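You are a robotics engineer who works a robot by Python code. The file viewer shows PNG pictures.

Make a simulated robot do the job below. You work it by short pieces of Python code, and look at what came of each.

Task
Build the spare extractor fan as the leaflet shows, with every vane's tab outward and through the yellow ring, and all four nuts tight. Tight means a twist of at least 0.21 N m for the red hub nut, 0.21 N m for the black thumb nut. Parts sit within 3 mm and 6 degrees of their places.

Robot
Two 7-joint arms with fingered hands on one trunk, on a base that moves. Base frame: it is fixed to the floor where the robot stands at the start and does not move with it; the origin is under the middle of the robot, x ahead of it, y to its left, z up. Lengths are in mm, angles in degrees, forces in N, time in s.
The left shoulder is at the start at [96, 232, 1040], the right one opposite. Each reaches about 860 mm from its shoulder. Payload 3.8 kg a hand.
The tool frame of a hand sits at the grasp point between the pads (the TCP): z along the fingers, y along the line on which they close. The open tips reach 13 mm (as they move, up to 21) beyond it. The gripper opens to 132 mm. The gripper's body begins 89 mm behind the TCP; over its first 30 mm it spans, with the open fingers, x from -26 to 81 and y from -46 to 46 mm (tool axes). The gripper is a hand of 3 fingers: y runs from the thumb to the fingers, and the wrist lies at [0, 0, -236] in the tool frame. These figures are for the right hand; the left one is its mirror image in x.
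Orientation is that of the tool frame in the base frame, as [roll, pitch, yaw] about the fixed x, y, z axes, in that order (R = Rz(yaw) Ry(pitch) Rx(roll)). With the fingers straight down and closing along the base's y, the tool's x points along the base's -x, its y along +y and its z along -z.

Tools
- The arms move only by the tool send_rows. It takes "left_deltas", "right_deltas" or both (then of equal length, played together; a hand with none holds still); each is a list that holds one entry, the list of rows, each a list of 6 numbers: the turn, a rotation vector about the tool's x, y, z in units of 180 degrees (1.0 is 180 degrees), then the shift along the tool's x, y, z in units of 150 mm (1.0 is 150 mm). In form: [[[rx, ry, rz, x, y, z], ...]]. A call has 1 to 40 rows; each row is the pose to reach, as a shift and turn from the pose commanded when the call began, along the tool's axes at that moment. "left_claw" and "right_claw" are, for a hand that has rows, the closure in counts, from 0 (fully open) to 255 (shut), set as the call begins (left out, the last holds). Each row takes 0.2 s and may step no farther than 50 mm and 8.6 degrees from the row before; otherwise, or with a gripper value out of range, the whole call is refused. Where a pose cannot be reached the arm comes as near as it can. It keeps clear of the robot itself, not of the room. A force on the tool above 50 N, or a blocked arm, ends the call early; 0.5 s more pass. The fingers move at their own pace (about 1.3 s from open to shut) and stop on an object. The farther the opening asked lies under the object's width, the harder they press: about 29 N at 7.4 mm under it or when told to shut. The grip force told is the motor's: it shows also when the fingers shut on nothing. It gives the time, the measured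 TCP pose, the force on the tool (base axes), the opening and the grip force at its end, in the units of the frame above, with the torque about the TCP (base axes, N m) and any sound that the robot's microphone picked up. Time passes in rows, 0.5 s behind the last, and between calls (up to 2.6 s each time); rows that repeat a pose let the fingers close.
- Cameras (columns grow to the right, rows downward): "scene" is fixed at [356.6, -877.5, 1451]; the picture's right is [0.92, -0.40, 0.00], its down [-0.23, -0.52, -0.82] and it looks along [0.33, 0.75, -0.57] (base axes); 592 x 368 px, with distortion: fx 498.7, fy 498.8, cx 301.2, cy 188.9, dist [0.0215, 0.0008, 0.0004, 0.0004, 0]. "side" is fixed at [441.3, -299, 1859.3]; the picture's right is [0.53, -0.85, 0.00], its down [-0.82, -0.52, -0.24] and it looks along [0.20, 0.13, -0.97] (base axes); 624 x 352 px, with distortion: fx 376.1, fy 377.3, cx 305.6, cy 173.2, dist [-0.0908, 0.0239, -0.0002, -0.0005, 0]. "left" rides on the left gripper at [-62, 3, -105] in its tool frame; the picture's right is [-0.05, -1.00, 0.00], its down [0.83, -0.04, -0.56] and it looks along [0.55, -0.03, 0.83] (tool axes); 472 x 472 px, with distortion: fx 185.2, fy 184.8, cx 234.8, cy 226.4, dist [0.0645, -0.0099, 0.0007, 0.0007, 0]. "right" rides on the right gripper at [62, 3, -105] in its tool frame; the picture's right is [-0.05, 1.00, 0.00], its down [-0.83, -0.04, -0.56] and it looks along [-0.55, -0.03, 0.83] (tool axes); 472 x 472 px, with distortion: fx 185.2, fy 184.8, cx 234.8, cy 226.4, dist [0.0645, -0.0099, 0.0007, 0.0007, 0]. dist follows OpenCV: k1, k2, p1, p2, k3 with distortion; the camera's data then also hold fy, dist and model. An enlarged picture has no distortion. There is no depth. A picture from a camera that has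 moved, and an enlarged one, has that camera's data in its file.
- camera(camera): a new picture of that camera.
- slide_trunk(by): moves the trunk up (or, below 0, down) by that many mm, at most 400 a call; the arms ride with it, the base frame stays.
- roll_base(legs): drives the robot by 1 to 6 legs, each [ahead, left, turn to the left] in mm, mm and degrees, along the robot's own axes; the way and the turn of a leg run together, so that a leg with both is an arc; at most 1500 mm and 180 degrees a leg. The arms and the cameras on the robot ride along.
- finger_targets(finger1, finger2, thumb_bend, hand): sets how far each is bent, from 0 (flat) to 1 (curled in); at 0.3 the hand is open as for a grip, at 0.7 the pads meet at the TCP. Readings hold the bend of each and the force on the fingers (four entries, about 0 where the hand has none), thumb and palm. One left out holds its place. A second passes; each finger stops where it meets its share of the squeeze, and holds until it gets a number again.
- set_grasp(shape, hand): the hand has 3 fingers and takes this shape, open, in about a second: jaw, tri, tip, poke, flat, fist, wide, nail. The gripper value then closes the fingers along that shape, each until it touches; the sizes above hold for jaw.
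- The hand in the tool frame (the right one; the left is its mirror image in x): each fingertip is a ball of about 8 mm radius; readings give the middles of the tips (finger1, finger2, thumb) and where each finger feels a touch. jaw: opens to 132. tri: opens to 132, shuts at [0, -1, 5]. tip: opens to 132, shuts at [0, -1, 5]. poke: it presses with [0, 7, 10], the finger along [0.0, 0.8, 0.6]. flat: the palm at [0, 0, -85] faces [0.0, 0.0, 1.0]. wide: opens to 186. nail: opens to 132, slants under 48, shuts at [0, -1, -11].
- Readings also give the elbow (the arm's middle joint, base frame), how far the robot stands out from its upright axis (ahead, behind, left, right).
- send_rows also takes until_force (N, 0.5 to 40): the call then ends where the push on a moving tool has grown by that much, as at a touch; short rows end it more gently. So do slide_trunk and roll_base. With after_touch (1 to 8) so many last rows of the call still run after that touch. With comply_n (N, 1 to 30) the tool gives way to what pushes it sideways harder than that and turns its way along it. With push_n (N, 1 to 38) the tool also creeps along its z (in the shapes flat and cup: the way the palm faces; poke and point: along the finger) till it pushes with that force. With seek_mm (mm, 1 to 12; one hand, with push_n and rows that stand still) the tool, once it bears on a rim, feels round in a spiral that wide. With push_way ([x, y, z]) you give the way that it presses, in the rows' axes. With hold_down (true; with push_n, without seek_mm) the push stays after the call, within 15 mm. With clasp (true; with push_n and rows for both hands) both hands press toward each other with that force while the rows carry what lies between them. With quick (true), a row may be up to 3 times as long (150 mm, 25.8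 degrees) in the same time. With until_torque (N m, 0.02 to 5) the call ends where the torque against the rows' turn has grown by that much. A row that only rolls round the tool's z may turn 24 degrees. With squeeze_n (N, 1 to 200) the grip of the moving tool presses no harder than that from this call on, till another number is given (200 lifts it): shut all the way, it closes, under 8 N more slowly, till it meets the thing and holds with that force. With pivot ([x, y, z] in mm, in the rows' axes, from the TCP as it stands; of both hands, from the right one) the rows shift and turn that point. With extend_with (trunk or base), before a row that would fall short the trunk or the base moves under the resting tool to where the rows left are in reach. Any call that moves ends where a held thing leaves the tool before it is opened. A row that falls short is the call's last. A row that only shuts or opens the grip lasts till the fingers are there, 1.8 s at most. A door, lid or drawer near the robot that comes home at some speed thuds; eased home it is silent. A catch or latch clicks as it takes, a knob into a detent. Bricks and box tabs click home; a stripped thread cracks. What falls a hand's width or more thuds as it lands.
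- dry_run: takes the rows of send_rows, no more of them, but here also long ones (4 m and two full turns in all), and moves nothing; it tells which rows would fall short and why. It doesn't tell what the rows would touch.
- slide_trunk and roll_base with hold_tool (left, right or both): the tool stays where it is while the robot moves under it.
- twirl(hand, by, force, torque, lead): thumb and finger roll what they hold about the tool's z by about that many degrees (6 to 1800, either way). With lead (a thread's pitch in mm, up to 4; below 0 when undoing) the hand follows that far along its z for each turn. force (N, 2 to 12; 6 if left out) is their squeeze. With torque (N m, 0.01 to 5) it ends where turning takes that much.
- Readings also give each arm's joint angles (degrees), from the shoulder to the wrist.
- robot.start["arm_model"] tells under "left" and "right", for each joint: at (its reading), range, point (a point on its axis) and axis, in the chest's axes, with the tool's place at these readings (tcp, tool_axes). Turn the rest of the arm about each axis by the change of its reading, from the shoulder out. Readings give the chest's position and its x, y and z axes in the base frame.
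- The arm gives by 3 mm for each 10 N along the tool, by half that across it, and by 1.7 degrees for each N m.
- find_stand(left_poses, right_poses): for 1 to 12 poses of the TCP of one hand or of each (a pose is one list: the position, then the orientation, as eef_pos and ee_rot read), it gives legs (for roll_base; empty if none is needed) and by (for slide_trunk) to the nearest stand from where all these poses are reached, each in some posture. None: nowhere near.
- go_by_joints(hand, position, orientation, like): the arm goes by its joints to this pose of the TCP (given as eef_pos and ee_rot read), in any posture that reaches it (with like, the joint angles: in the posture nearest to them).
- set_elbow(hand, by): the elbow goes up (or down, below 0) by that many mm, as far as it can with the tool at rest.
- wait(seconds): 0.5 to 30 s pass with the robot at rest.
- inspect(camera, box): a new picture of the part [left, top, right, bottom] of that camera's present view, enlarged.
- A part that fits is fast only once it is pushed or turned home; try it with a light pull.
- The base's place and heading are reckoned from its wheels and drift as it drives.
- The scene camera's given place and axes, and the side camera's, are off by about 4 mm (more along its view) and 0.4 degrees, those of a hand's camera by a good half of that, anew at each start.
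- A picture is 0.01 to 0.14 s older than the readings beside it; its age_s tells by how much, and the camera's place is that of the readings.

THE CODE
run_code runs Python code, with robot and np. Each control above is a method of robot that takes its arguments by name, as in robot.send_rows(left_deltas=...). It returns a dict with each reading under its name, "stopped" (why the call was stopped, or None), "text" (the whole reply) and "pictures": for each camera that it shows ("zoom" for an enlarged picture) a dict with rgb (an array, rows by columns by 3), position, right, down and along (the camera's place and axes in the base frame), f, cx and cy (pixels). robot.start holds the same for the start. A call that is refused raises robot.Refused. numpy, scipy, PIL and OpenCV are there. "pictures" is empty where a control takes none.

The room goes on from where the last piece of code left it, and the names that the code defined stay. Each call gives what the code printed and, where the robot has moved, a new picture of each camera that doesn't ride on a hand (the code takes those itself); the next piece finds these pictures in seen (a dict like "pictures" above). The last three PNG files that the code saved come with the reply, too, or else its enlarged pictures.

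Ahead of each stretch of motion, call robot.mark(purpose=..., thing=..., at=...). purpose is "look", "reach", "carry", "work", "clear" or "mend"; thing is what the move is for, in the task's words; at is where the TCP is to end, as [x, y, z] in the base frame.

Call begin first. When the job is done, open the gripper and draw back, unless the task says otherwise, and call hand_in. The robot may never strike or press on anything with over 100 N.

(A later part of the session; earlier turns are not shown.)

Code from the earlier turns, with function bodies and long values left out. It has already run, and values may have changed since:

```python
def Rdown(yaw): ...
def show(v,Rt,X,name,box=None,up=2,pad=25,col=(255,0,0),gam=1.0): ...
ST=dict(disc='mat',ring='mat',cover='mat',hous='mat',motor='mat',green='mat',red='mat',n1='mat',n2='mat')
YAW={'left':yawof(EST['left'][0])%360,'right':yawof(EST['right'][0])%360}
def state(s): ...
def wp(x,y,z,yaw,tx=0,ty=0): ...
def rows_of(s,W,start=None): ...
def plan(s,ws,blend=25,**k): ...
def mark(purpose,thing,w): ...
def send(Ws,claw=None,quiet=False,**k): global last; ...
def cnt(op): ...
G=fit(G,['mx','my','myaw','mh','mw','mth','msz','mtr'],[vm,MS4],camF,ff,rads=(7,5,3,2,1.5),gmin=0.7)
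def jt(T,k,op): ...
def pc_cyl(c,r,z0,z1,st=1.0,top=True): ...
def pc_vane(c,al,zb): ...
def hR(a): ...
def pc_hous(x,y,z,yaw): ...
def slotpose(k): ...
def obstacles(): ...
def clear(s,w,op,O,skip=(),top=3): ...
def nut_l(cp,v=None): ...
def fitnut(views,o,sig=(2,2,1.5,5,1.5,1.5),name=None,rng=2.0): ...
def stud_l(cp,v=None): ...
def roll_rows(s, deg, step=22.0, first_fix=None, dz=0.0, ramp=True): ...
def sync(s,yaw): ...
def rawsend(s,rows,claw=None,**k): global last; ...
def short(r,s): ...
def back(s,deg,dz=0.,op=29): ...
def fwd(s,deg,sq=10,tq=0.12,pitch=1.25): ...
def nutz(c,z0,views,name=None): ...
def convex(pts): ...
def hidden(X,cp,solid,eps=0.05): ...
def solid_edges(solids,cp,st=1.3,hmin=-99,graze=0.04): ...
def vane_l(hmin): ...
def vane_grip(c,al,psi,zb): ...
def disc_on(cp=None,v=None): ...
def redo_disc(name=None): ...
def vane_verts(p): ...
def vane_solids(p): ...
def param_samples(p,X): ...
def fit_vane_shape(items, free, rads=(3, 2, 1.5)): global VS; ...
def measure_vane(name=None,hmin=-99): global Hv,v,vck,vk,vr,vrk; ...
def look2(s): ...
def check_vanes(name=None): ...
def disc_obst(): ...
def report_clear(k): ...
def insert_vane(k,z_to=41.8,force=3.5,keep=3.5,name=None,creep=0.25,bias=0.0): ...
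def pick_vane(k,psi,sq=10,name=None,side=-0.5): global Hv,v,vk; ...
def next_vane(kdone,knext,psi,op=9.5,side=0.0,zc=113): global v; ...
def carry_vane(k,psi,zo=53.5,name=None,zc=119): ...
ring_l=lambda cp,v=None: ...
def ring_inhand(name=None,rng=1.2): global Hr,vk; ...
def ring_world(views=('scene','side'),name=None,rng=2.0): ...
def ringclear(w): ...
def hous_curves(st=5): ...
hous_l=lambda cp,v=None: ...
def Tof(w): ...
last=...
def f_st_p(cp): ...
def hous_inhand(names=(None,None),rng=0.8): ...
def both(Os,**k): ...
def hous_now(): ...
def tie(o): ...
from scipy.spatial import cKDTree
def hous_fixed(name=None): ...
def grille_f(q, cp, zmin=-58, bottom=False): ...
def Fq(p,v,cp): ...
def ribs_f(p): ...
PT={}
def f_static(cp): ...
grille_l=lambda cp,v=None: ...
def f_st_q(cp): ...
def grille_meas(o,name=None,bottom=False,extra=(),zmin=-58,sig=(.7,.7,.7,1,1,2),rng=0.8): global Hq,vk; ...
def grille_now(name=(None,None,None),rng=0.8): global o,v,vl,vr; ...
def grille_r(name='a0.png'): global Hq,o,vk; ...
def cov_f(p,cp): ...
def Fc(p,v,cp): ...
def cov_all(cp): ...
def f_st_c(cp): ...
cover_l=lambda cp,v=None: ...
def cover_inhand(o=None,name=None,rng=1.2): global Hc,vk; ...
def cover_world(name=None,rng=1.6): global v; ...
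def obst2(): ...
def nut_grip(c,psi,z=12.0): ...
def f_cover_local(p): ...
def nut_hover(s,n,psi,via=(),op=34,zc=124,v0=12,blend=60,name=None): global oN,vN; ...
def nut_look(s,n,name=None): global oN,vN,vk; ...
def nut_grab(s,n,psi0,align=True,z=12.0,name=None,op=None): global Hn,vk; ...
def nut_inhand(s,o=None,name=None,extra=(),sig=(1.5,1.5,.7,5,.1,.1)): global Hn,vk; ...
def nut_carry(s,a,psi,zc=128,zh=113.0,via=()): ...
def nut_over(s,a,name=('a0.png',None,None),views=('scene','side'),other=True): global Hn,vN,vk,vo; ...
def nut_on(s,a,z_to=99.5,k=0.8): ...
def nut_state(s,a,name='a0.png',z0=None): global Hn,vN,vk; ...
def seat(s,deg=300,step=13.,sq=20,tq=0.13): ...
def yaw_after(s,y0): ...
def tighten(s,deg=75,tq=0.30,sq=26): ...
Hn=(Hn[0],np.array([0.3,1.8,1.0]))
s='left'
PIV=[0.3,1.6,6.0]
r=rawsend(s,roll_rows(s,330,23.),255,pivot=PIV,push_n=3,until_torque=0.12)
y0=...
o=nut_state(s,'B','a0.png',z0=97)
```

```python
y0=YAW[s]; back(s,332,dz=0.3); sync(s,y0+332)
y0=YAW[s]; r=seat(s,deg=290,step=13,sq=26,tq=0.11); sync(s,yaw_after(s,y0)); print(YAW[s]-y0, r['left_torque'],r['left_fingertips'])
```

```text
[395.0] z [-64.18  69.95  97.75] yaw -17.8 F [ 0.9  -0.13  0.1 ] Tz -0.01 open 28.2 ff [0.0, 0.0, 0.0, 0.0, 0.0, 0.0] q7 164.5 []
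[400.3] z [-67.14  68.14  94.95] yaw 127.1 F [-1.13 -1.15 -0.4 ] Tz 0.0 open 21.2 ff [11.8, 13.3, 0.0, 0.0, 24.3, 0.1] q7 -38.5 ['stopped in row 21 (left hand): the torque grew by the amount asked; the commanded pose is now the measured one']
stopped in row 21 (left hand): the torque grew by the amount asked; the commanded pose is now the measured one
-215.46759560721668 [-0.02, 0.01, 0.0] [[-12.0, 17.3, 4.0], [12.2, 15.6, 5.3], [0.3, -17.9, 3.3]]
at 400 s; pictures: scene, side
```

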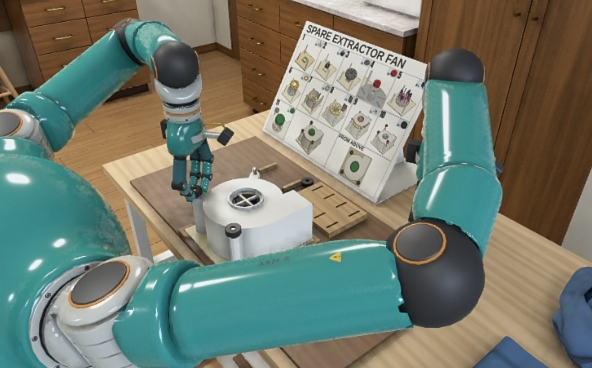

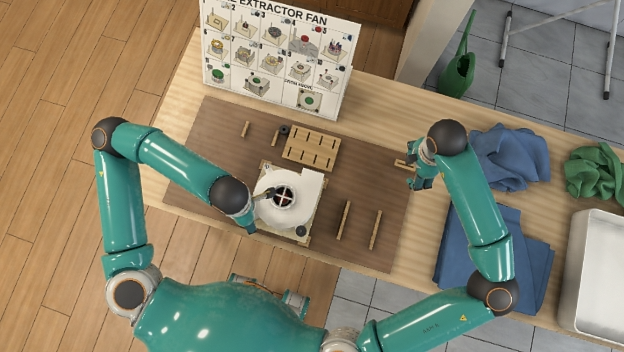

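```python
y0=YAW[s]; r=tighten(s,deg=95,tq=0.30); sync(s,yaw_after(s,y0)); print(YAW[s]-y0)
o=nut_state(s,'B','a0.png',z0=96.4); print(o)
```

```text
[405.0] z [-67.54  68.56  94.75] yaw 102.4 F [-1.47  1.11  0.3 ] Tz 0.21 open 21.2 ff [12.1, 17.7, 0.0, 0.0, 25.6, 0.0] q7 -61.7 ['stopped in row 12 (left hand): the torque grew by the amount asked; the commanded pose is now the measured one']
stopped in row 12 (left hand): the torque grew by the amount asked; the commanded pose is now the measured one [-0.01, 0.02, 0.21] [[-12.0, 17.3, 4.0], [12.2, 15.6, 5.3], [0.3, -17.9, 3.3]]
-24.700000000000017
left seen [-67.27  66.62  96.73 102.88   0.13  -0.1 ] d_cmd [ 0.28 -1.94  1.99  0.46  0.09  0.1 ] d_read [ 0.28 -1.94  1.99] n=132 inl=0.50 sd=[0.02 0.03 0.04 0.1  0.06 0.06]
[('left', 43, 49, 0.36)]
ox=-66.32(0.04) oy=68.27(0.07) oz=96.42(0.14) oyaw=23.09(0.60) otx=0.03(0.09) oty=0.04(0.10)
nut in hand [1.4  1.29 0.32] off post [-0.85  0.56]
[-66.32  68.27  96.42  23.09   0.03   0.04]
at 405 s; pictures: scene, side, a0.png
```

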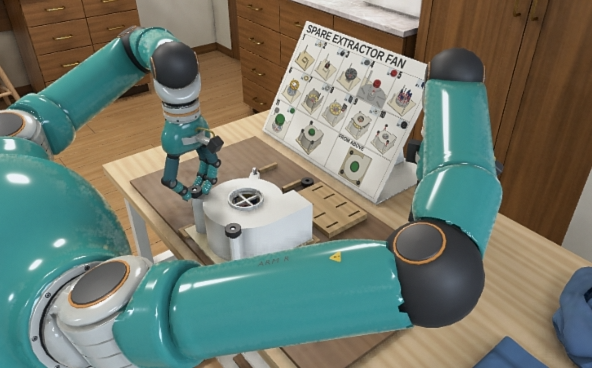

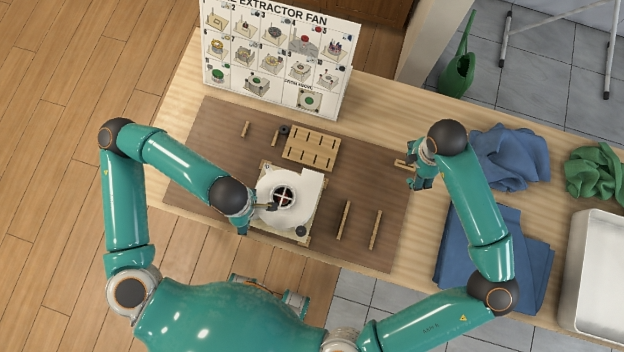

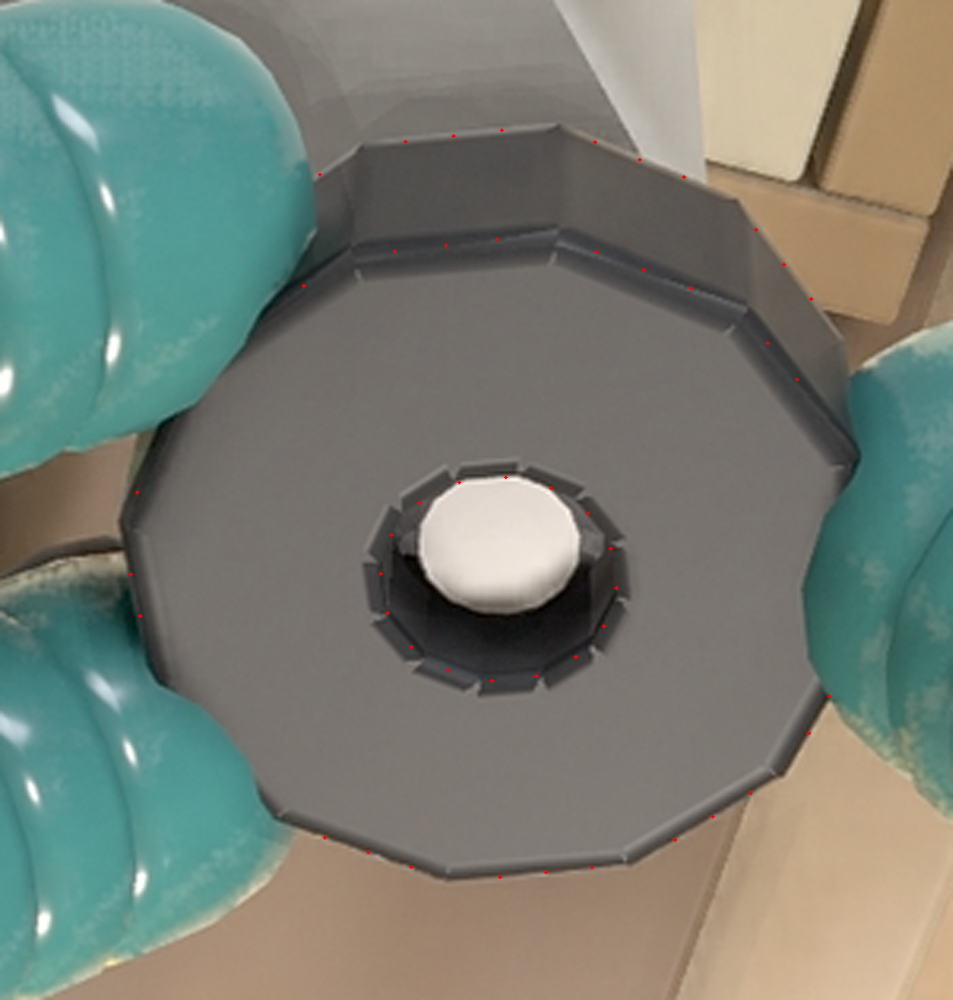

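```python
y0=YAW[s]
r=rawsend(s,roll_rows(s,24,1.5,dz=0,ramp=False),255,pivot=PIV,squeeze_n=26,until_torque=0.12); short(r,s); print(r['stopped'],r[s+'_torque']); sync(s,yaw_after(s,y0)); print(YAW[s]-y0)
o=nut_state(s,'B','a0.png',z0=96.4); print(o)
```

```text
[406.2] z [-66.7   67.82  96.35] yaw 99.0 F [-0.51 -0.38 -0.9 ] Tz 0.27 open 21.2 ff [11.5, 20.0, 0.0, 0.0, 26.4, 0.0] q7 -64.6 ['stopped in row 4 (left hand): the torque grew by the amount asked; the commanded pose is now the measured one']
stopped in row 4 (left hand): the torque grew by the amount asked; the commanded pose is now the measured one [0.01, -0.02, 0.27]
-3.8637201503252783
left seen [-67.1   66.98  96.47  99.35   0.25  -0.32] d_cmd [-0.4  -0.83  0.12  0.33 -0.01  0.05] d_read [-0.4  -0.83  0.12] n=141 inl=0.53 sd=[0.02 0.03 0.02 0.08 0.05 0.06]
[('left', 45, 48, 0.27)]
ox=-65.91(0.03) oy=68.64(0.07) oz=96.22(0.14) oyaw=21.96(0.56) otx=0.00(0.09) oty=0.03(0.10)
nut in hand [1.44 1.44 0.26] off post [-0.44  0.93]
[-65.91  68.64  96.22  21.96   0.     0.03]
at 406 s; pictures: scene, side, a0.png
```

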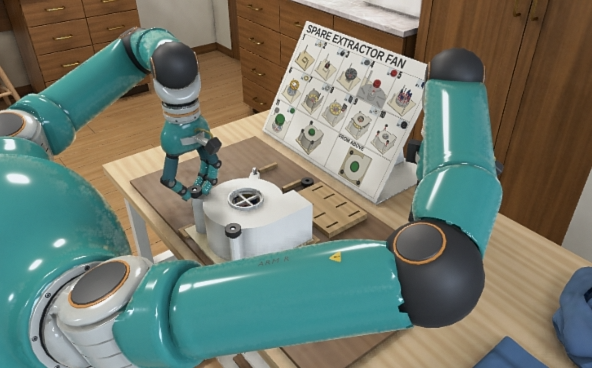

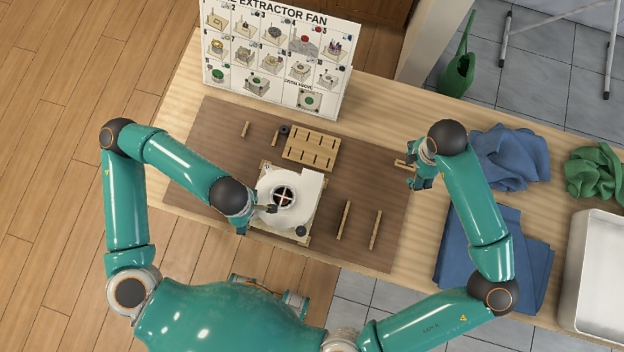

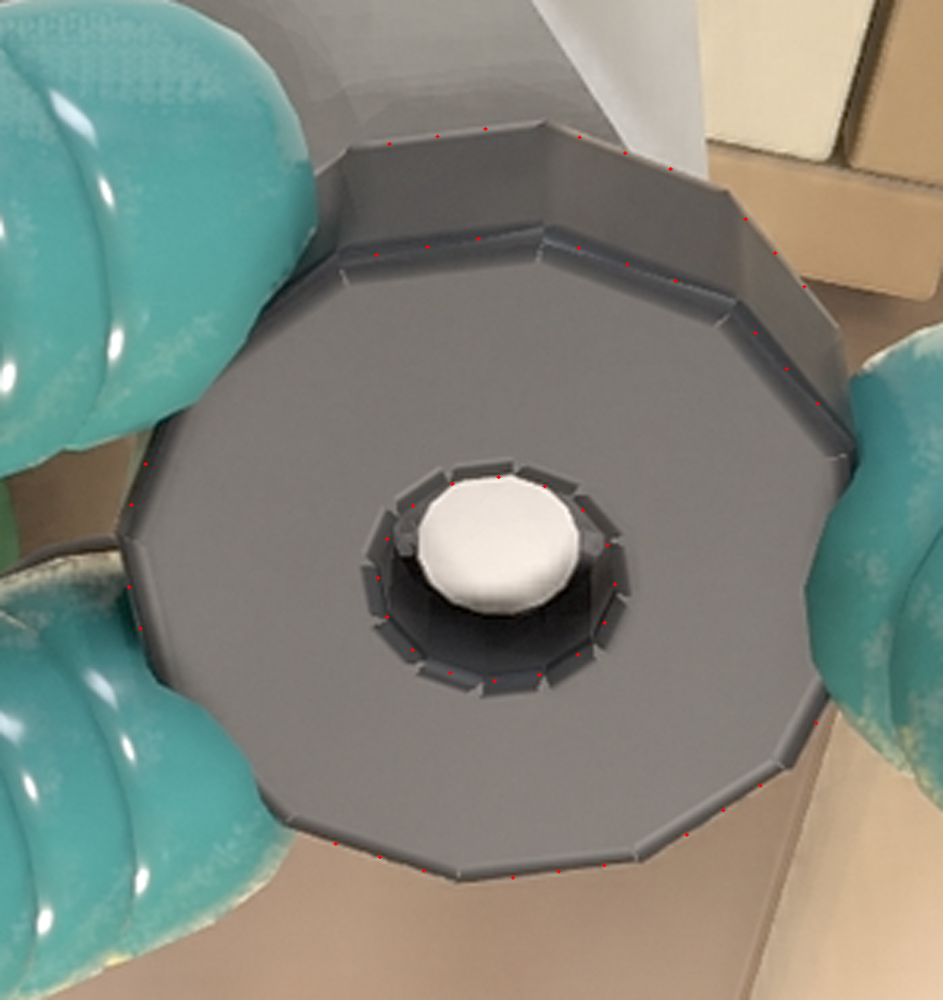

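```python
G['n3x'],G['n3y'],G['n3z']=PT['B'][0],PT['B'][1],96.3
w=state('left')
W=nut_hover('left','n2',104,via=[np.r_[w[:2],130,w[3],0,0]],op=30,zc=130,blend=[14,45],v0=4)
W=np.vstack([w,W]); print(np.round(W,1))
O=obst2(); print([clear('left',x,32,O,skip=('postB','n2'),top=1) for x in W])
for psi in (100,102,104,106,108): print(psi,clear('left',nut_grip((G['n2x'],G['n2y']),psi,10.5),30,O,skip=('n2',),top=3))
```

```text
14 path [(6.4, 'postB', 'fa_tip'), (99,)]
[[-67.1  67.   96.5  99.4   0.3  -0.3]
 [-67.1  67.  104.7  99.4   0.2  -0.2]
 [-66.4  67.  121.5  99.4   0.1  -0.1]
 [-44.8  66.8 130.   99.7   0.    0. ]
 [-10.7  66.4 130.  100.3   0.    0. ]
 [ 26.5  66.  130.  101.    0.    0. ]
 [ 63.7  65.6 130.  101.7   0.    0. ]
 [100.9  65.2 130.  102.3   0.    0. ]
 [138.2  64.9 130.  103.    0.    0. ]
 [174.8  64.5 125.7 103.6   0.    0. ]
 [194.8  64.3  99.9 104.    0.    0. ]
 [196.4  64.2  72.9 104.    0.    0. ]
 [196.4  64.2  52.7 104.    0.    0. ]
 [196.4  64.2  39.4 104.    0.    0. ]
 [196.4  64.2  33.  104.    0.    0. ]]
[[(-0.2, 'hous', 'fb_tip')], [(8.0, 'hous', 'fb_tip')], [(39.8, 'collar', 'fb_tip')], [], [], [], [], [], [], [(77.4, 'postA', 'th_dip')], [(80.3, 'postA', 'th_pip')], [(69.6, 'hous', 'th_pip')], [(62.7, 'hous', 'th_pip')], [(21.7, 'rack', 'fb_tip')], [(16.0, 'rack', 'fb_tip')]]
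100 [(2.3, 'rack', 'fb_tip'), (9.4, 'strip', 'th_tip'), (61.1, 'hous', 'th_pip')]
102 [(3.1, 'rack', 'fb_tip'), (10.3, 'strip', 'th_tip'), (61.0, 'hous', 'th_pip')]
104 [(3.9, 'rack', 'th_tip'), (11.2, 'strip', 'th_tip'), (61.2, 'hous', 'th_pip')]
106 [(3.0, 'rack', 'th_tip'), (12.0, 'strip', 'th_tip'), (61.5, 'hous', 'th_pip')]
108 [(2.1, 'rack', 'th_tip'), (12.1, 'strip', 'fa_tip'), (61.9, 'hous', 'th_pip')]
at 406 s; pictures: none, as the robot has not moved
```

```python
W[0,2]+=0.3
send({'left':W},claw={'left':cnt(31)}); ST['n3']='on'
oN=nut_look('left','n2','a0.png')
show(vN,vN['Rt'],vN['F'][0],'a1.png',box=[0,0,3000,3000],up=0.8)
```

```text
[410.2] left read [194.98  61.29  32.05] yaw 103.2 F [-0.48  0.54 -0.3 ] T [-0.01  0.01 -0.02] open 32.2 grip 0.0 ff [0.0, 0.1, 0.1, 0.0, 0.0, 0.0] q [123.4, 44.1, -74.3, 73.7, -83.4, 95.0, -109.8] tips [[-12.0, 24.1, 5.3], [12.7, 23.5, 5.5], [0.1, -23.9, 3.8]] trunk 160.0 stopped None
   >> left joints allow a turn about the tool's z of: [60.0, -280.0]
left seen [196.19  61.47  33.34 103.18   0.25  -0.31] d_cmd [-0.17 -2.78  0.34 -0.82  0.25 -0.31] d_read [1.21 0.17 1.3 ] n=88 inl=0.67 sd=[0.02 0.03 0.02 0.09 0.09 0.07]
[('left', 64, 64, 0.37)]
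ox=198.02(0.02) oy=64.71(0.04) oz=9.45(0.08) oyaw=25.84(0.53) otx=-0.11(0.09) oty=-0.04(0.10)
at 410 s; pictures: scene, side, a0.png, a1.png
```

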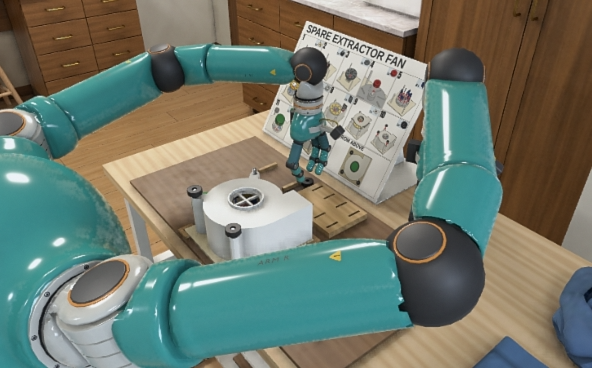

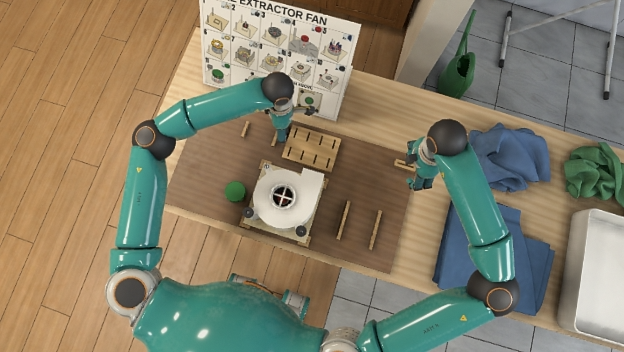

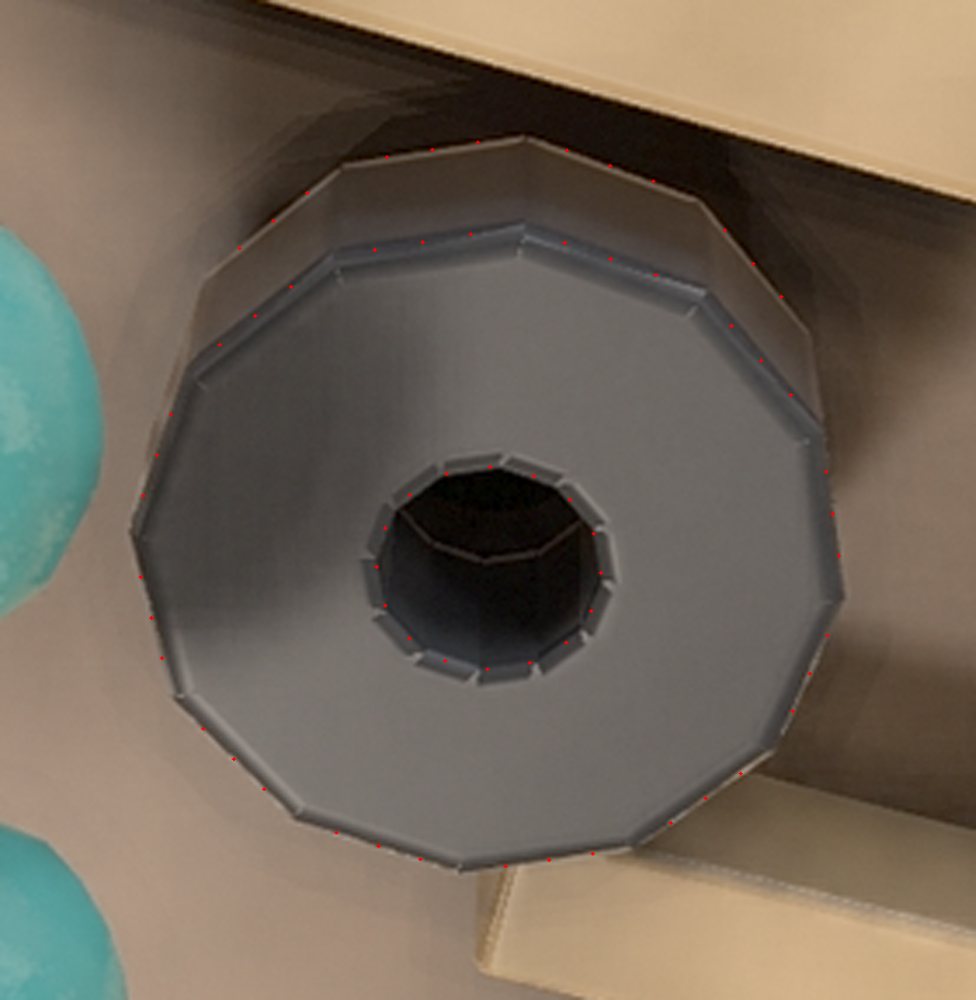

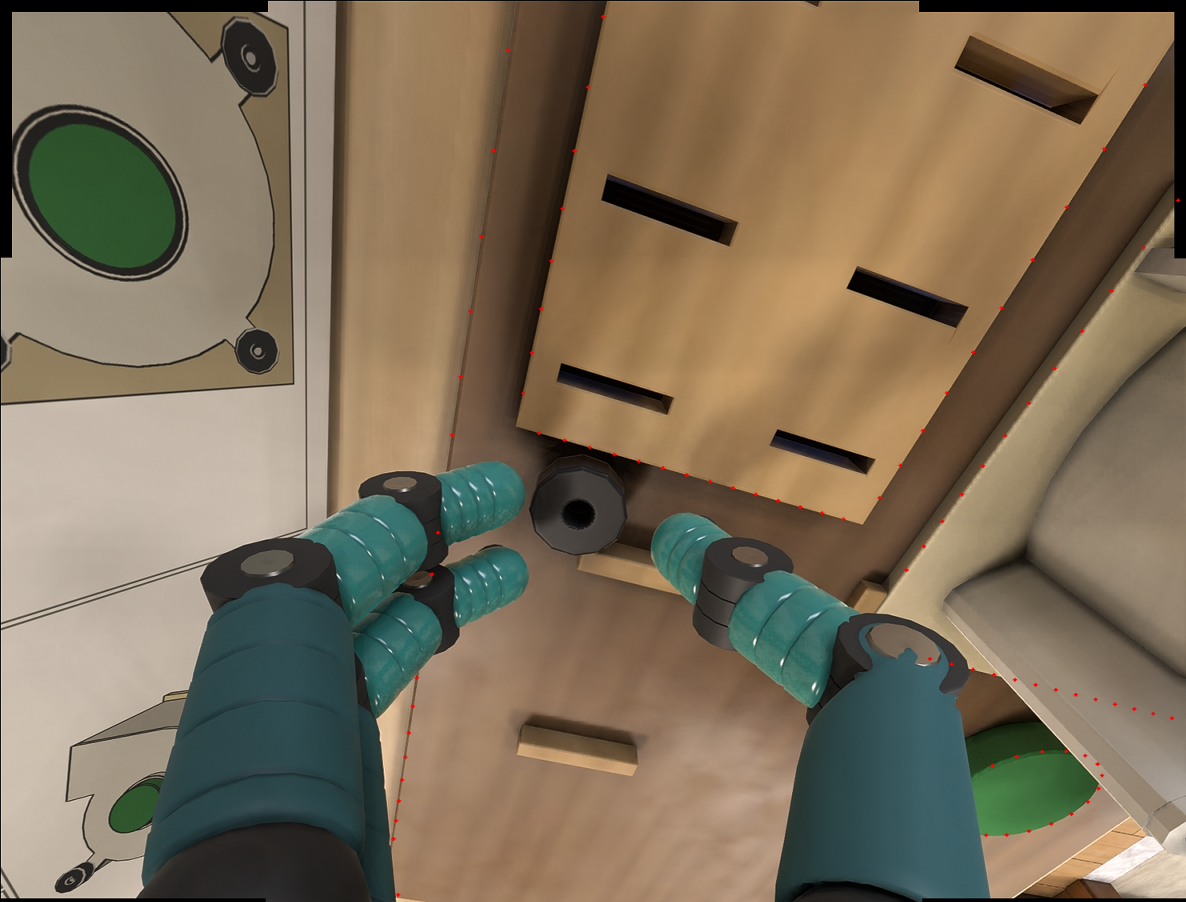

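```python
o=nut_grab('left','n2',104,align=False,z=10.5,name='a0.png'); print(o)
```

```text
grip [196.14  64.17  10.42 104.     0.     0.  ] [(3.3, 'rack', 'th_tip'), (11.7, 'strip', 'th_tip')]
[412.7] left read [196.6   65.11   9.35] yaw 104.3 F [-0.3  -0.75  1.  ] T [ 0.01 -0.    0.02] open 22.3 grip 12.2 ff [5.1, 5.1, 0.0, 0.0, 9.7, 0.1] q [121.3, 44.3, -74.9, 74.7, -84.7, 93.0, -108.6] tips [[-12.0, 17.2, 4.4], [12.5, 17.0, 5.2], [0.8, -19.8, 3.4]] trunk 160.0 stopped None
   >> left joints allow a turn about the tool's z of: [60.0, -280.0]
[('left', 47, 50, 0.44)]
ox=196.67(0.03) oy=64.85(0.07) oz=10.24(0.13) oyaw=21.05(0.62) otx=-0.04(0.09) oty=0.02(0.10)
nut in hand [0.53 0.67 0.18]
[196.67  64.85  10.24  21.05  -0.04   0.02]
at 413 s; pictures: scene, side, a0.png
```

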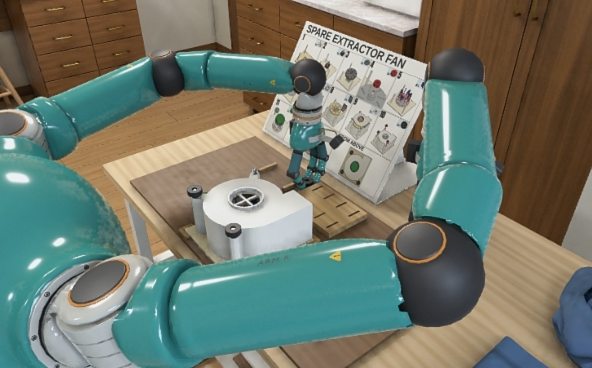

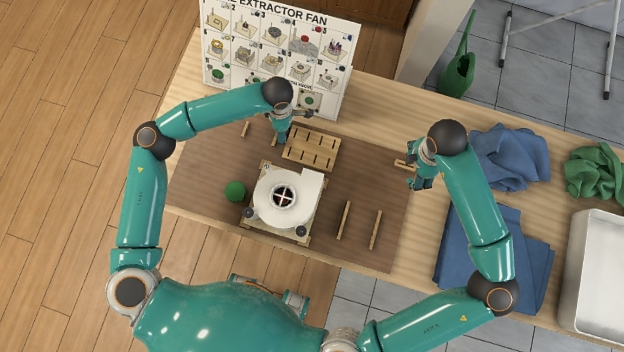

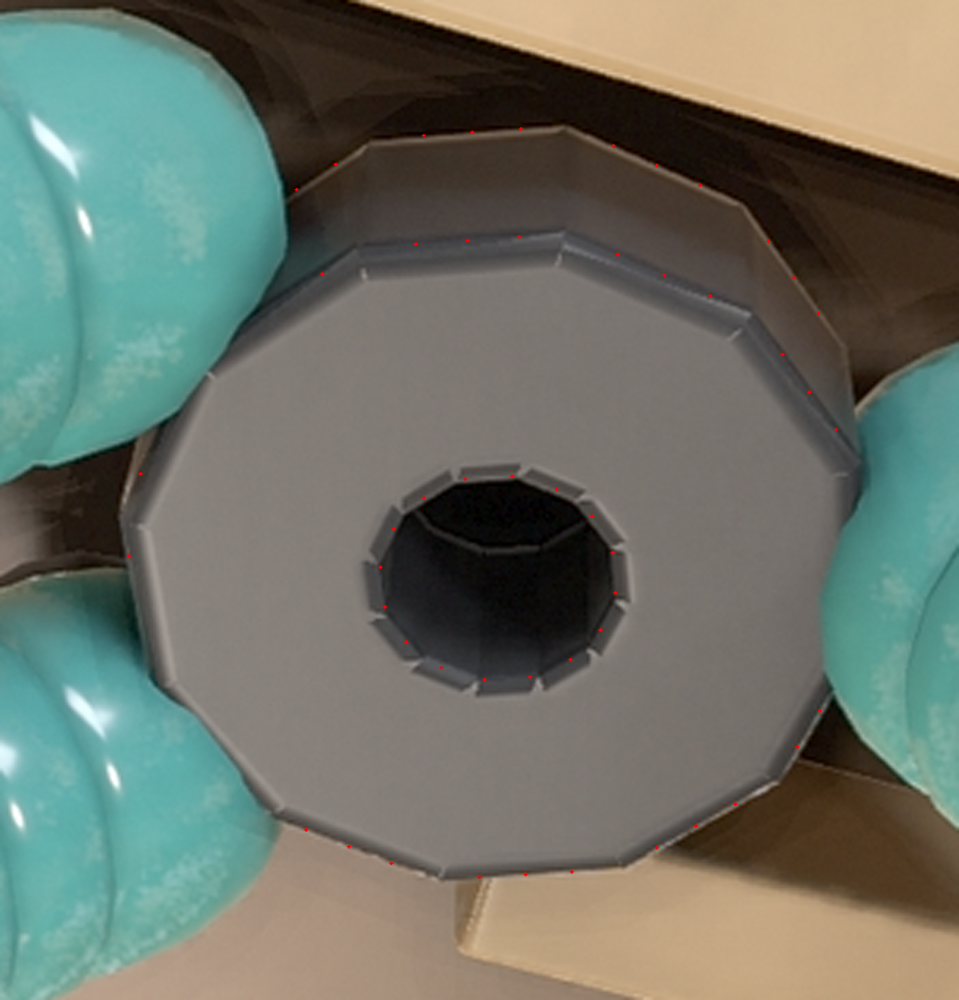

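```python
Hn=(Hn[0],np.array([0.0,0.8,-0.6])); s='left'
w0=state(s); psi=356; c=PT['A'][:3]; wt=wp(c[0],c[1],0,psi); wt[:3]=np.r_[c[:2],113]-Rdown(psi)@Hn[1]
W=plan(s,[w0+[0,0,24,0,0,0],wp(175,64,105,190),wp(110,63.5,130,280),np.r_[wt[:2],126,psi-6,0,0],wt],blend=[8,35,35,10],v0=4,v1=3,acc=9)
O=obst2(); kd=cKDTree(np.concatenate([O[k] for k in O if k!='rack']))
print(len(W)); print(np.round(W[:,:4],1)); print(min(clear(s,w,22,O,top=1)+[(99,)] for w in W[1:]),[round(float(kd.query(w[:3]-[0,0,10])[0])) for w in W])
print(robot.dry_run(left_deltas=[rows_of(s,W)])['text'])
```

```text
36
[[196.1  64.2  18.7 104. ]
 [195.9  64.2  34.7 105. ]
 [194.5  64.2  39.8 110.5]
 [192.7  64.1  45.8 117.8]
 [190.8  64.1  52.4 125.9]
 [188.8  64.1  58.9 133.9]
 [186.8  64.1  65.5 141.9]
 [184.9  64.1  72.1 149.9]
 [182.9  64.1  78.7 157.9]
 [180.9  64.   85.3 165.9]
 [178.9  64.   91.8 174. ]
 [177.   64.   98.4 182. ]
 [174.   64.  103.9 190. ]
 [169.2  64.  107.2 198. ]
 [163.4  63.9 109.4 206. ]
 [157.6  63.9 111.7 214. ]
 [151.9  63.8 113.9 222.1]
 [146.1  63.8 116.1 230.1]
 [140.3  63.7 118.4 238.1]
 [134.5  63.7 120.6 246.1]
 [128.7  63.6 122.8 254.1]
 [122.9  63.6 125.  262.1]
 [117.1  63.6 127.3 270.1]
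 [111.4  63.5 129.1 278.2]
 [105.8  63.6 129.6 286.2]
 [100.4  63.7 129.2 294.2]
 [ 95.   63.8 128.7 302.2]
 [ 89.6  63.9 128.3 310.2]
 [ 84.1  64.  127.8 318.2]
 [ 78.7  64.1 127.4 326.3]
 [ 73.3  64.2 126.9 334.3]
 [ 68.3  64.3 126.5 341.6]
 [ 64.4  64.4 126.1 347.4]
 [ 62.7  64.4 122.  351.8]
 [ 62.7  64.4 115.5 354.6]
 [ 62.7  64.4 112.4 356. ]]
[(13.5, 'postA', 'th_tip'), (99,)] [15, 25, 29, 34, 40, 47, 53, 59, 66, 72, 79, 85, 91, 94, 93, 88, 83, 78, 73, 69, 65, 60, 55, 51, 47, 42, 37, 33, 29, 26, 23, 22, 22, 18, 11, 8]
every row is in reach
left fingertips at the last pose, as now bent (base frame): [[590.0, -94.0, 942.0], [614.0, -89.0, 942.0], [595.0, -56.0, 944.0]]
at 413 s; pictures: scene, side
```

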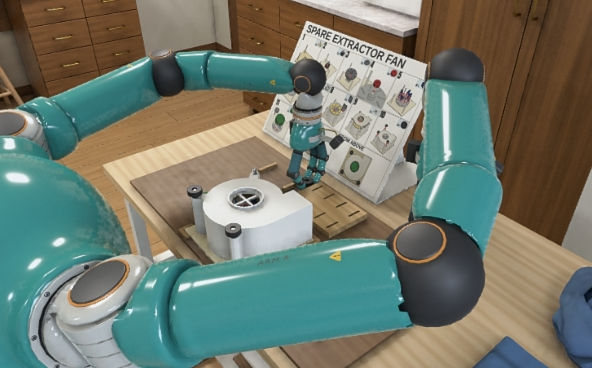

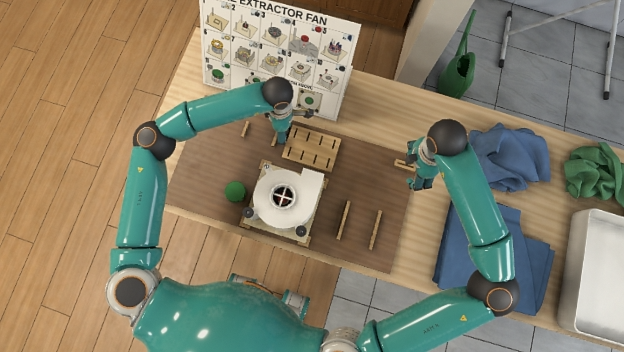

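```python
mark('carry','black thumb nut',wt-[0,0,11,0,0,0])
send({'left':W})
o=nut_over('left','A',name=('a0.png','a1.png',None))
```

```text
[420.3] left read [ 62.66  64.01 110.85] yaw -3.9 F [-0.11  0.75 -1.8 ] T [-0.01 -0.02 -0.04] open 22.1 grip 11.8 ff [5.1, 5.4, 0.1, 0.1, 9.7, 0.0] q [147.6, 58.0, -92.8, 104.3, -61.7, 85.2, 159.6] tips [[-12.0, 17.2, 4.4], [12.5, 17.0, 5.2], [0.8, -19.8, 3.4]] trunk 160.0 stopped None
   >> left joints allow a turn about the tool's z of: [340.0, -20.0]
left seen [ 61.82  64.05 111.73 356.16  -0.07  -0.11] d_cmd [-0.84 -0.37 -0.67  0.16 -0.07 -0.11] d_read [-0.84  0.04  0.89] n=207 inl=0.60 sd=[0.01 0.01 0.01 0.05 0.04 0.04]
right seen [ 149.37 -289.51  139.88  296.7    -1.06    0.9 ] d_cmd [-0.25 -0.12  0.31  0.   -0.03 -0.06] d_read [2.29 1.77 4.64] n=142 inl=0.49 sd=[0.06 0.04 0.03 0.24 0.26 0.38]
[('left', 48, 51, 0.49), ('scene', 21, 28, 0.59), ('side', 22, 27, 0.39), ('right', 33, 45, 0.47)]
ox=62.37(0.02) oy=63.20(0.02) oz=111.50(0.03) oyaw=2.59(0.54) otx=0.03(0.09) oty=0.08(0.08)
nut in hand [0.6  0.81 0.23] off post [-0.24 -0.42]
at 420 s; pictures: scene, side, a0.png, a1.png
```

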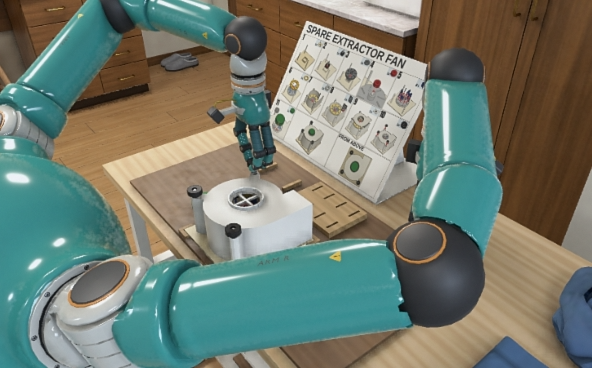

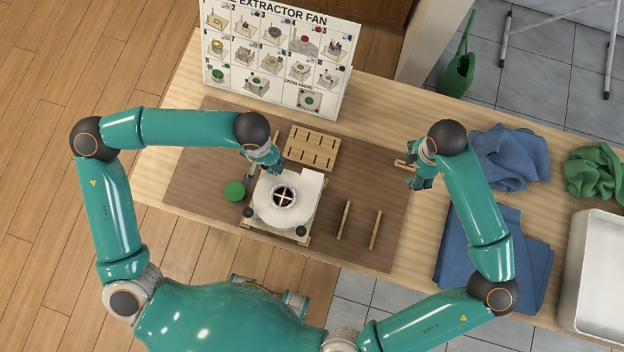

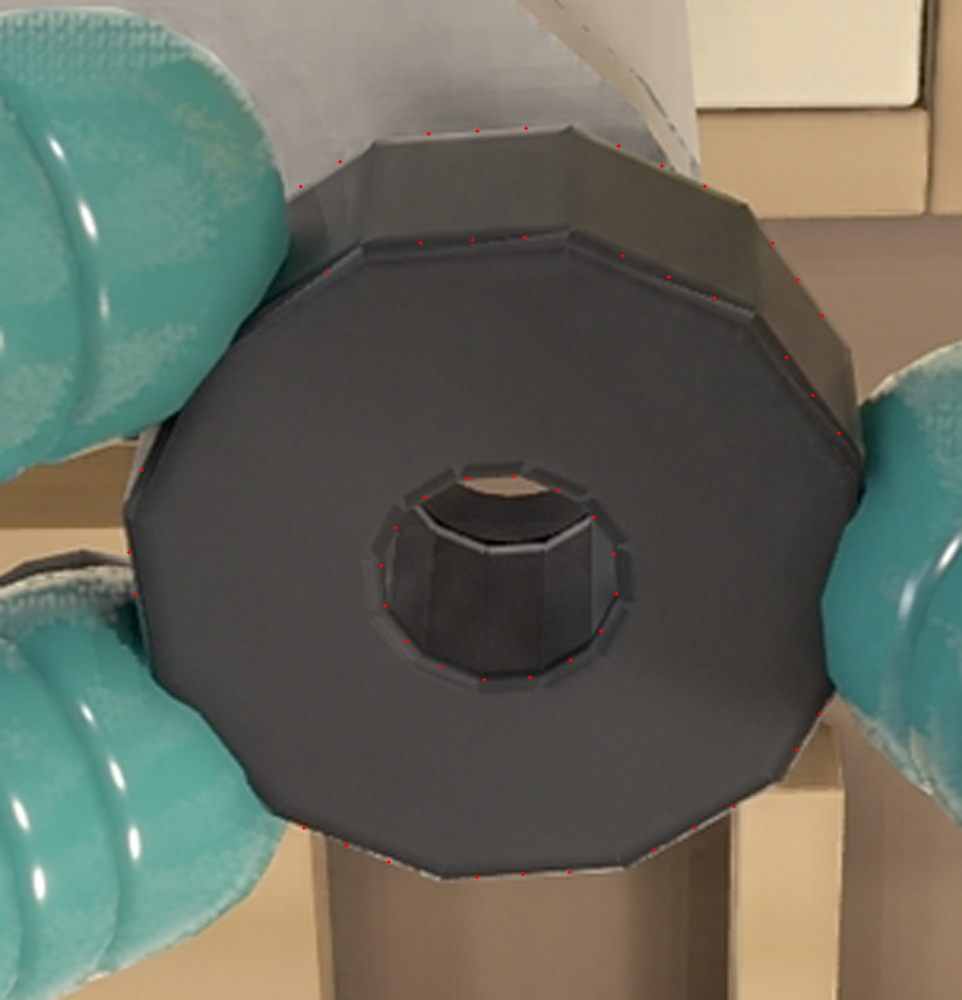

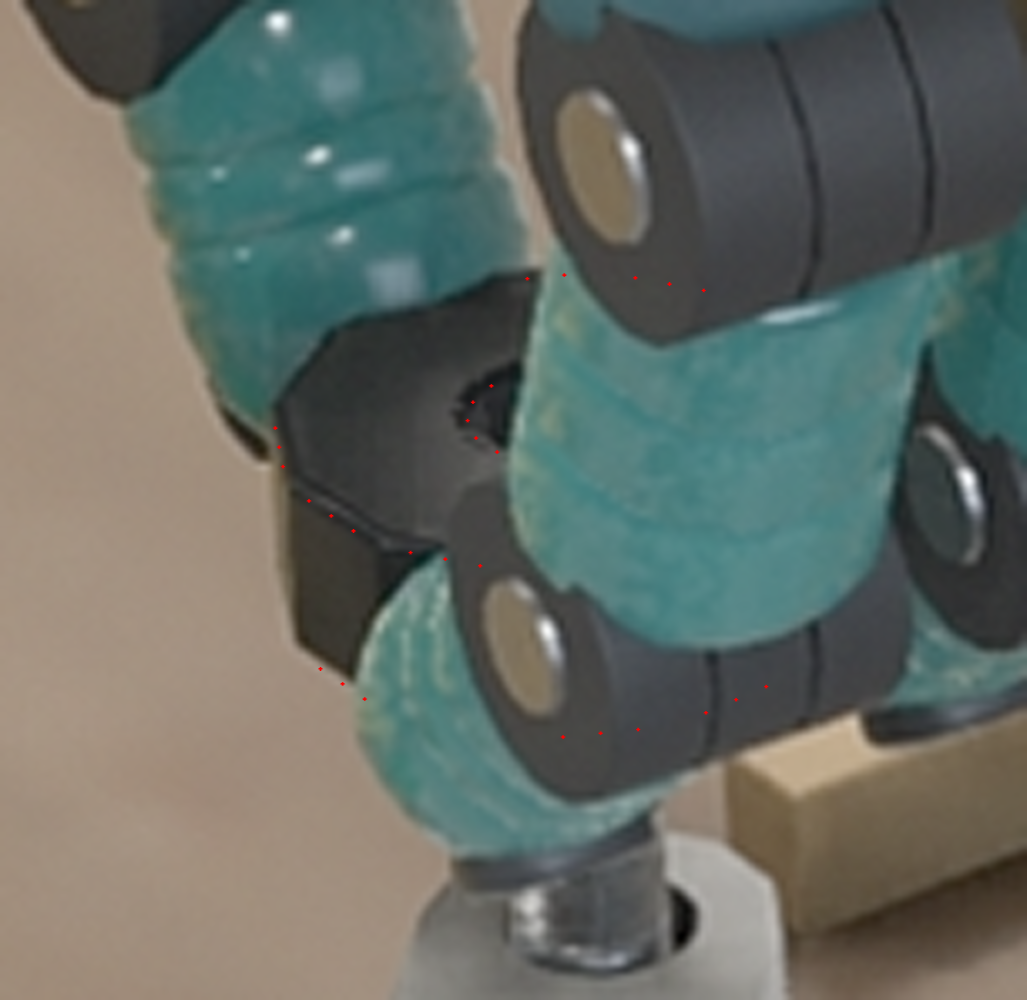

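```python
o=nut_on('left','A'); print(o)
```

```text
[422.6] left read [ 63.65  65.82 102.65] yaw -4.0 F [ 0.26 -0.17  0.7 ] T [-0.01  0.   -0.01] open 22.2 grip 11.9 ff [5.6, 5.4, 0.0, 0.1, 10.1, 0.0] q [146.7, 58.1, -93.1, 105.1, -62.6, 84.2, 159.9] tips [[-12.0, 17.2, 4.4], [12.5, 17.0, 5.2], [0.8, -19.8, 3.4]] trunk 159.0 stopped stopped in row 7 (left hand): the force on the tool changed by as much as was asked; the commanded pose now lies on the row's line, as far along as the tool got
   >> left joints allow a turn about the tool's z of: [340.0, -20.0] | stopped in row 7 (left hand): the force on the tool changed by as much as was asked; the commanded pose now lies on the row's line, as far along as the tool got
left seen [ 62.03  64.35 102.32 356.11  -0.14  -0.15] d_cmd [-1.61 -1.47 -0.32  0.09 -0.14 -0.05] d_read [-1.61 -1.47 -0.32] n=204 inl=0.59 sd=[0.01 0.01 0.01 0.04 0.04 0.04]
[('left', 48, 50, 0.37)]
ox=63.16(0.08) oy=63.54(0.02) oz=101.43(0.14) oyaw=5.29(0.57) otx=0.02(0.09) oty=0.02(0.09)
nut in hand [1.17 0.73 0.9 ] off post [ 0.55 -0.09]
[ 63.16  63.54 101.43   5.29   0.02   0.02]
at 423 s; pictures: scene, side, a0.png
```

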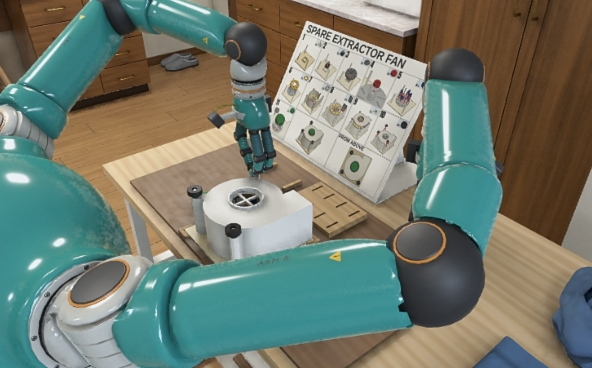

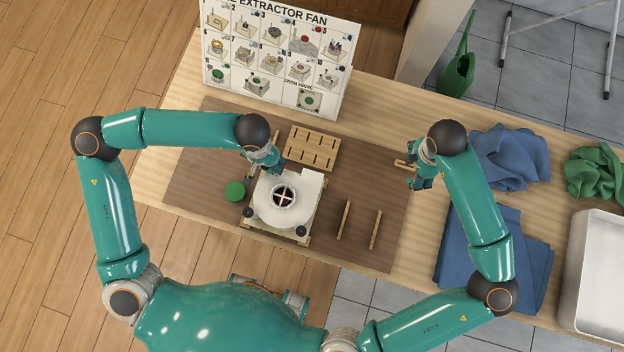

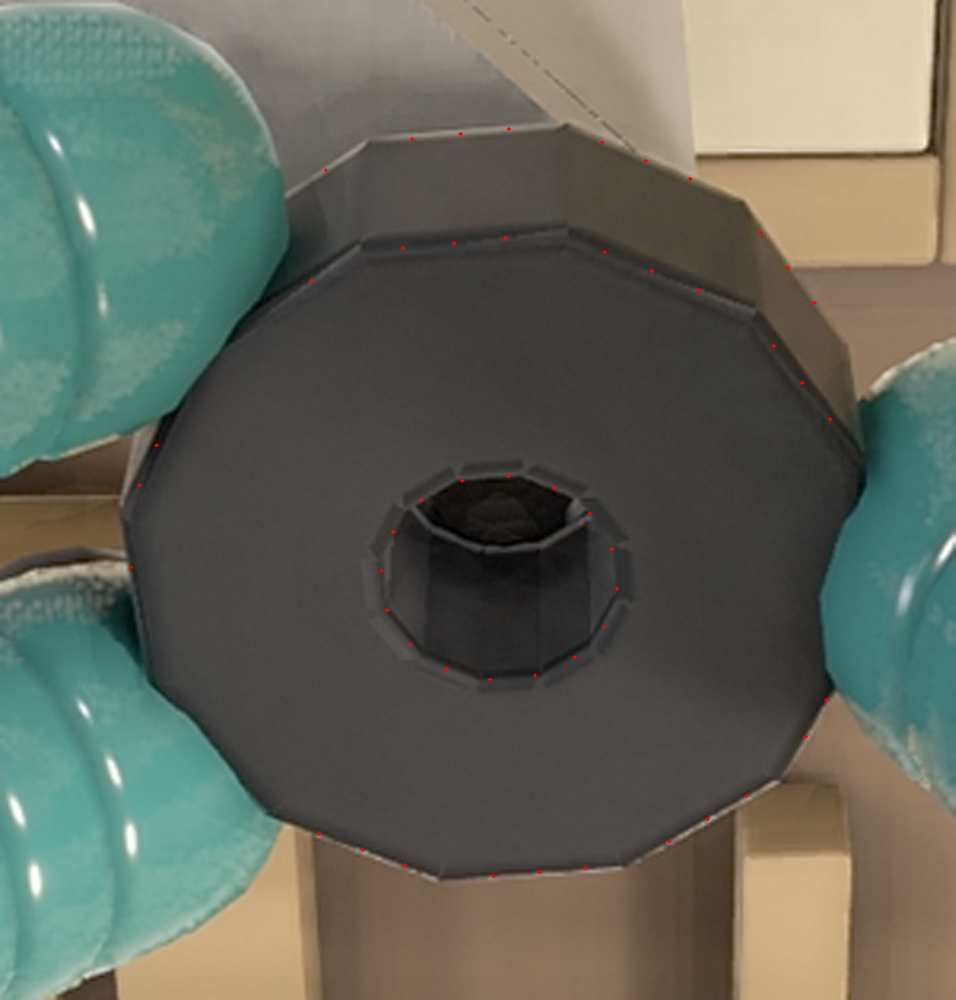

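```python
PIV=[0.5,0.9,6.0]
mark('work','black thumb nut',state(s)-[0,0,5,0,0,0])
y0=YAW[s]
r=rawsend(s,roll_rows(s,332,23.),255,pivot=PIV,push_n=3,until_torque=0.12); short(r,s); print(r['stopped'],r['left_joint angles'])
sync(s,yaw_after(s,y0)); print(YAW[s]-y0)
o=nut_state(s,'A','a0.png',z0=100.5); print(o)
```

```text
[426.6] z [62.94 65.9  99.75] yaw 24.1 F [-0.93 -0.38  2.5 ] Tz 0.02 open 22.2 ff [5.5, 6.6, 0.1, 0.0, 10.0, 0.0] q7 -163.2 []
None [117.8, 50.4, -53.0, 104.6, -79.4, 110.1, -163.2]
-331.9856015598497
left seen [ 61.6   63.95 100.64  24.27  -0.1    0.02] d_cmd [-1.34 -1.95  0.9   0.15 -0.02 -0.17] d_read [-1.34 -1.95  0.9 ] n=192 inl=0.56 sd=[0.02 0.01 0.02 0.05 0.04 0.04]
[('left', 48, 49, 0.29)]
ox=62.90(0.06) oy=63.96(0.04) oz=100.18(0.13) oyaw=4.37(0.57) otx=0.03(0.10) oty=0.00(0.09)
nut in hand [1.18 0.52 0.46] off post [0.29 0.33]
[ 62.9   63.96 100.18   4.37   0.03   0.  ]
at 427 s; pictures: scene, side, a0.png
```

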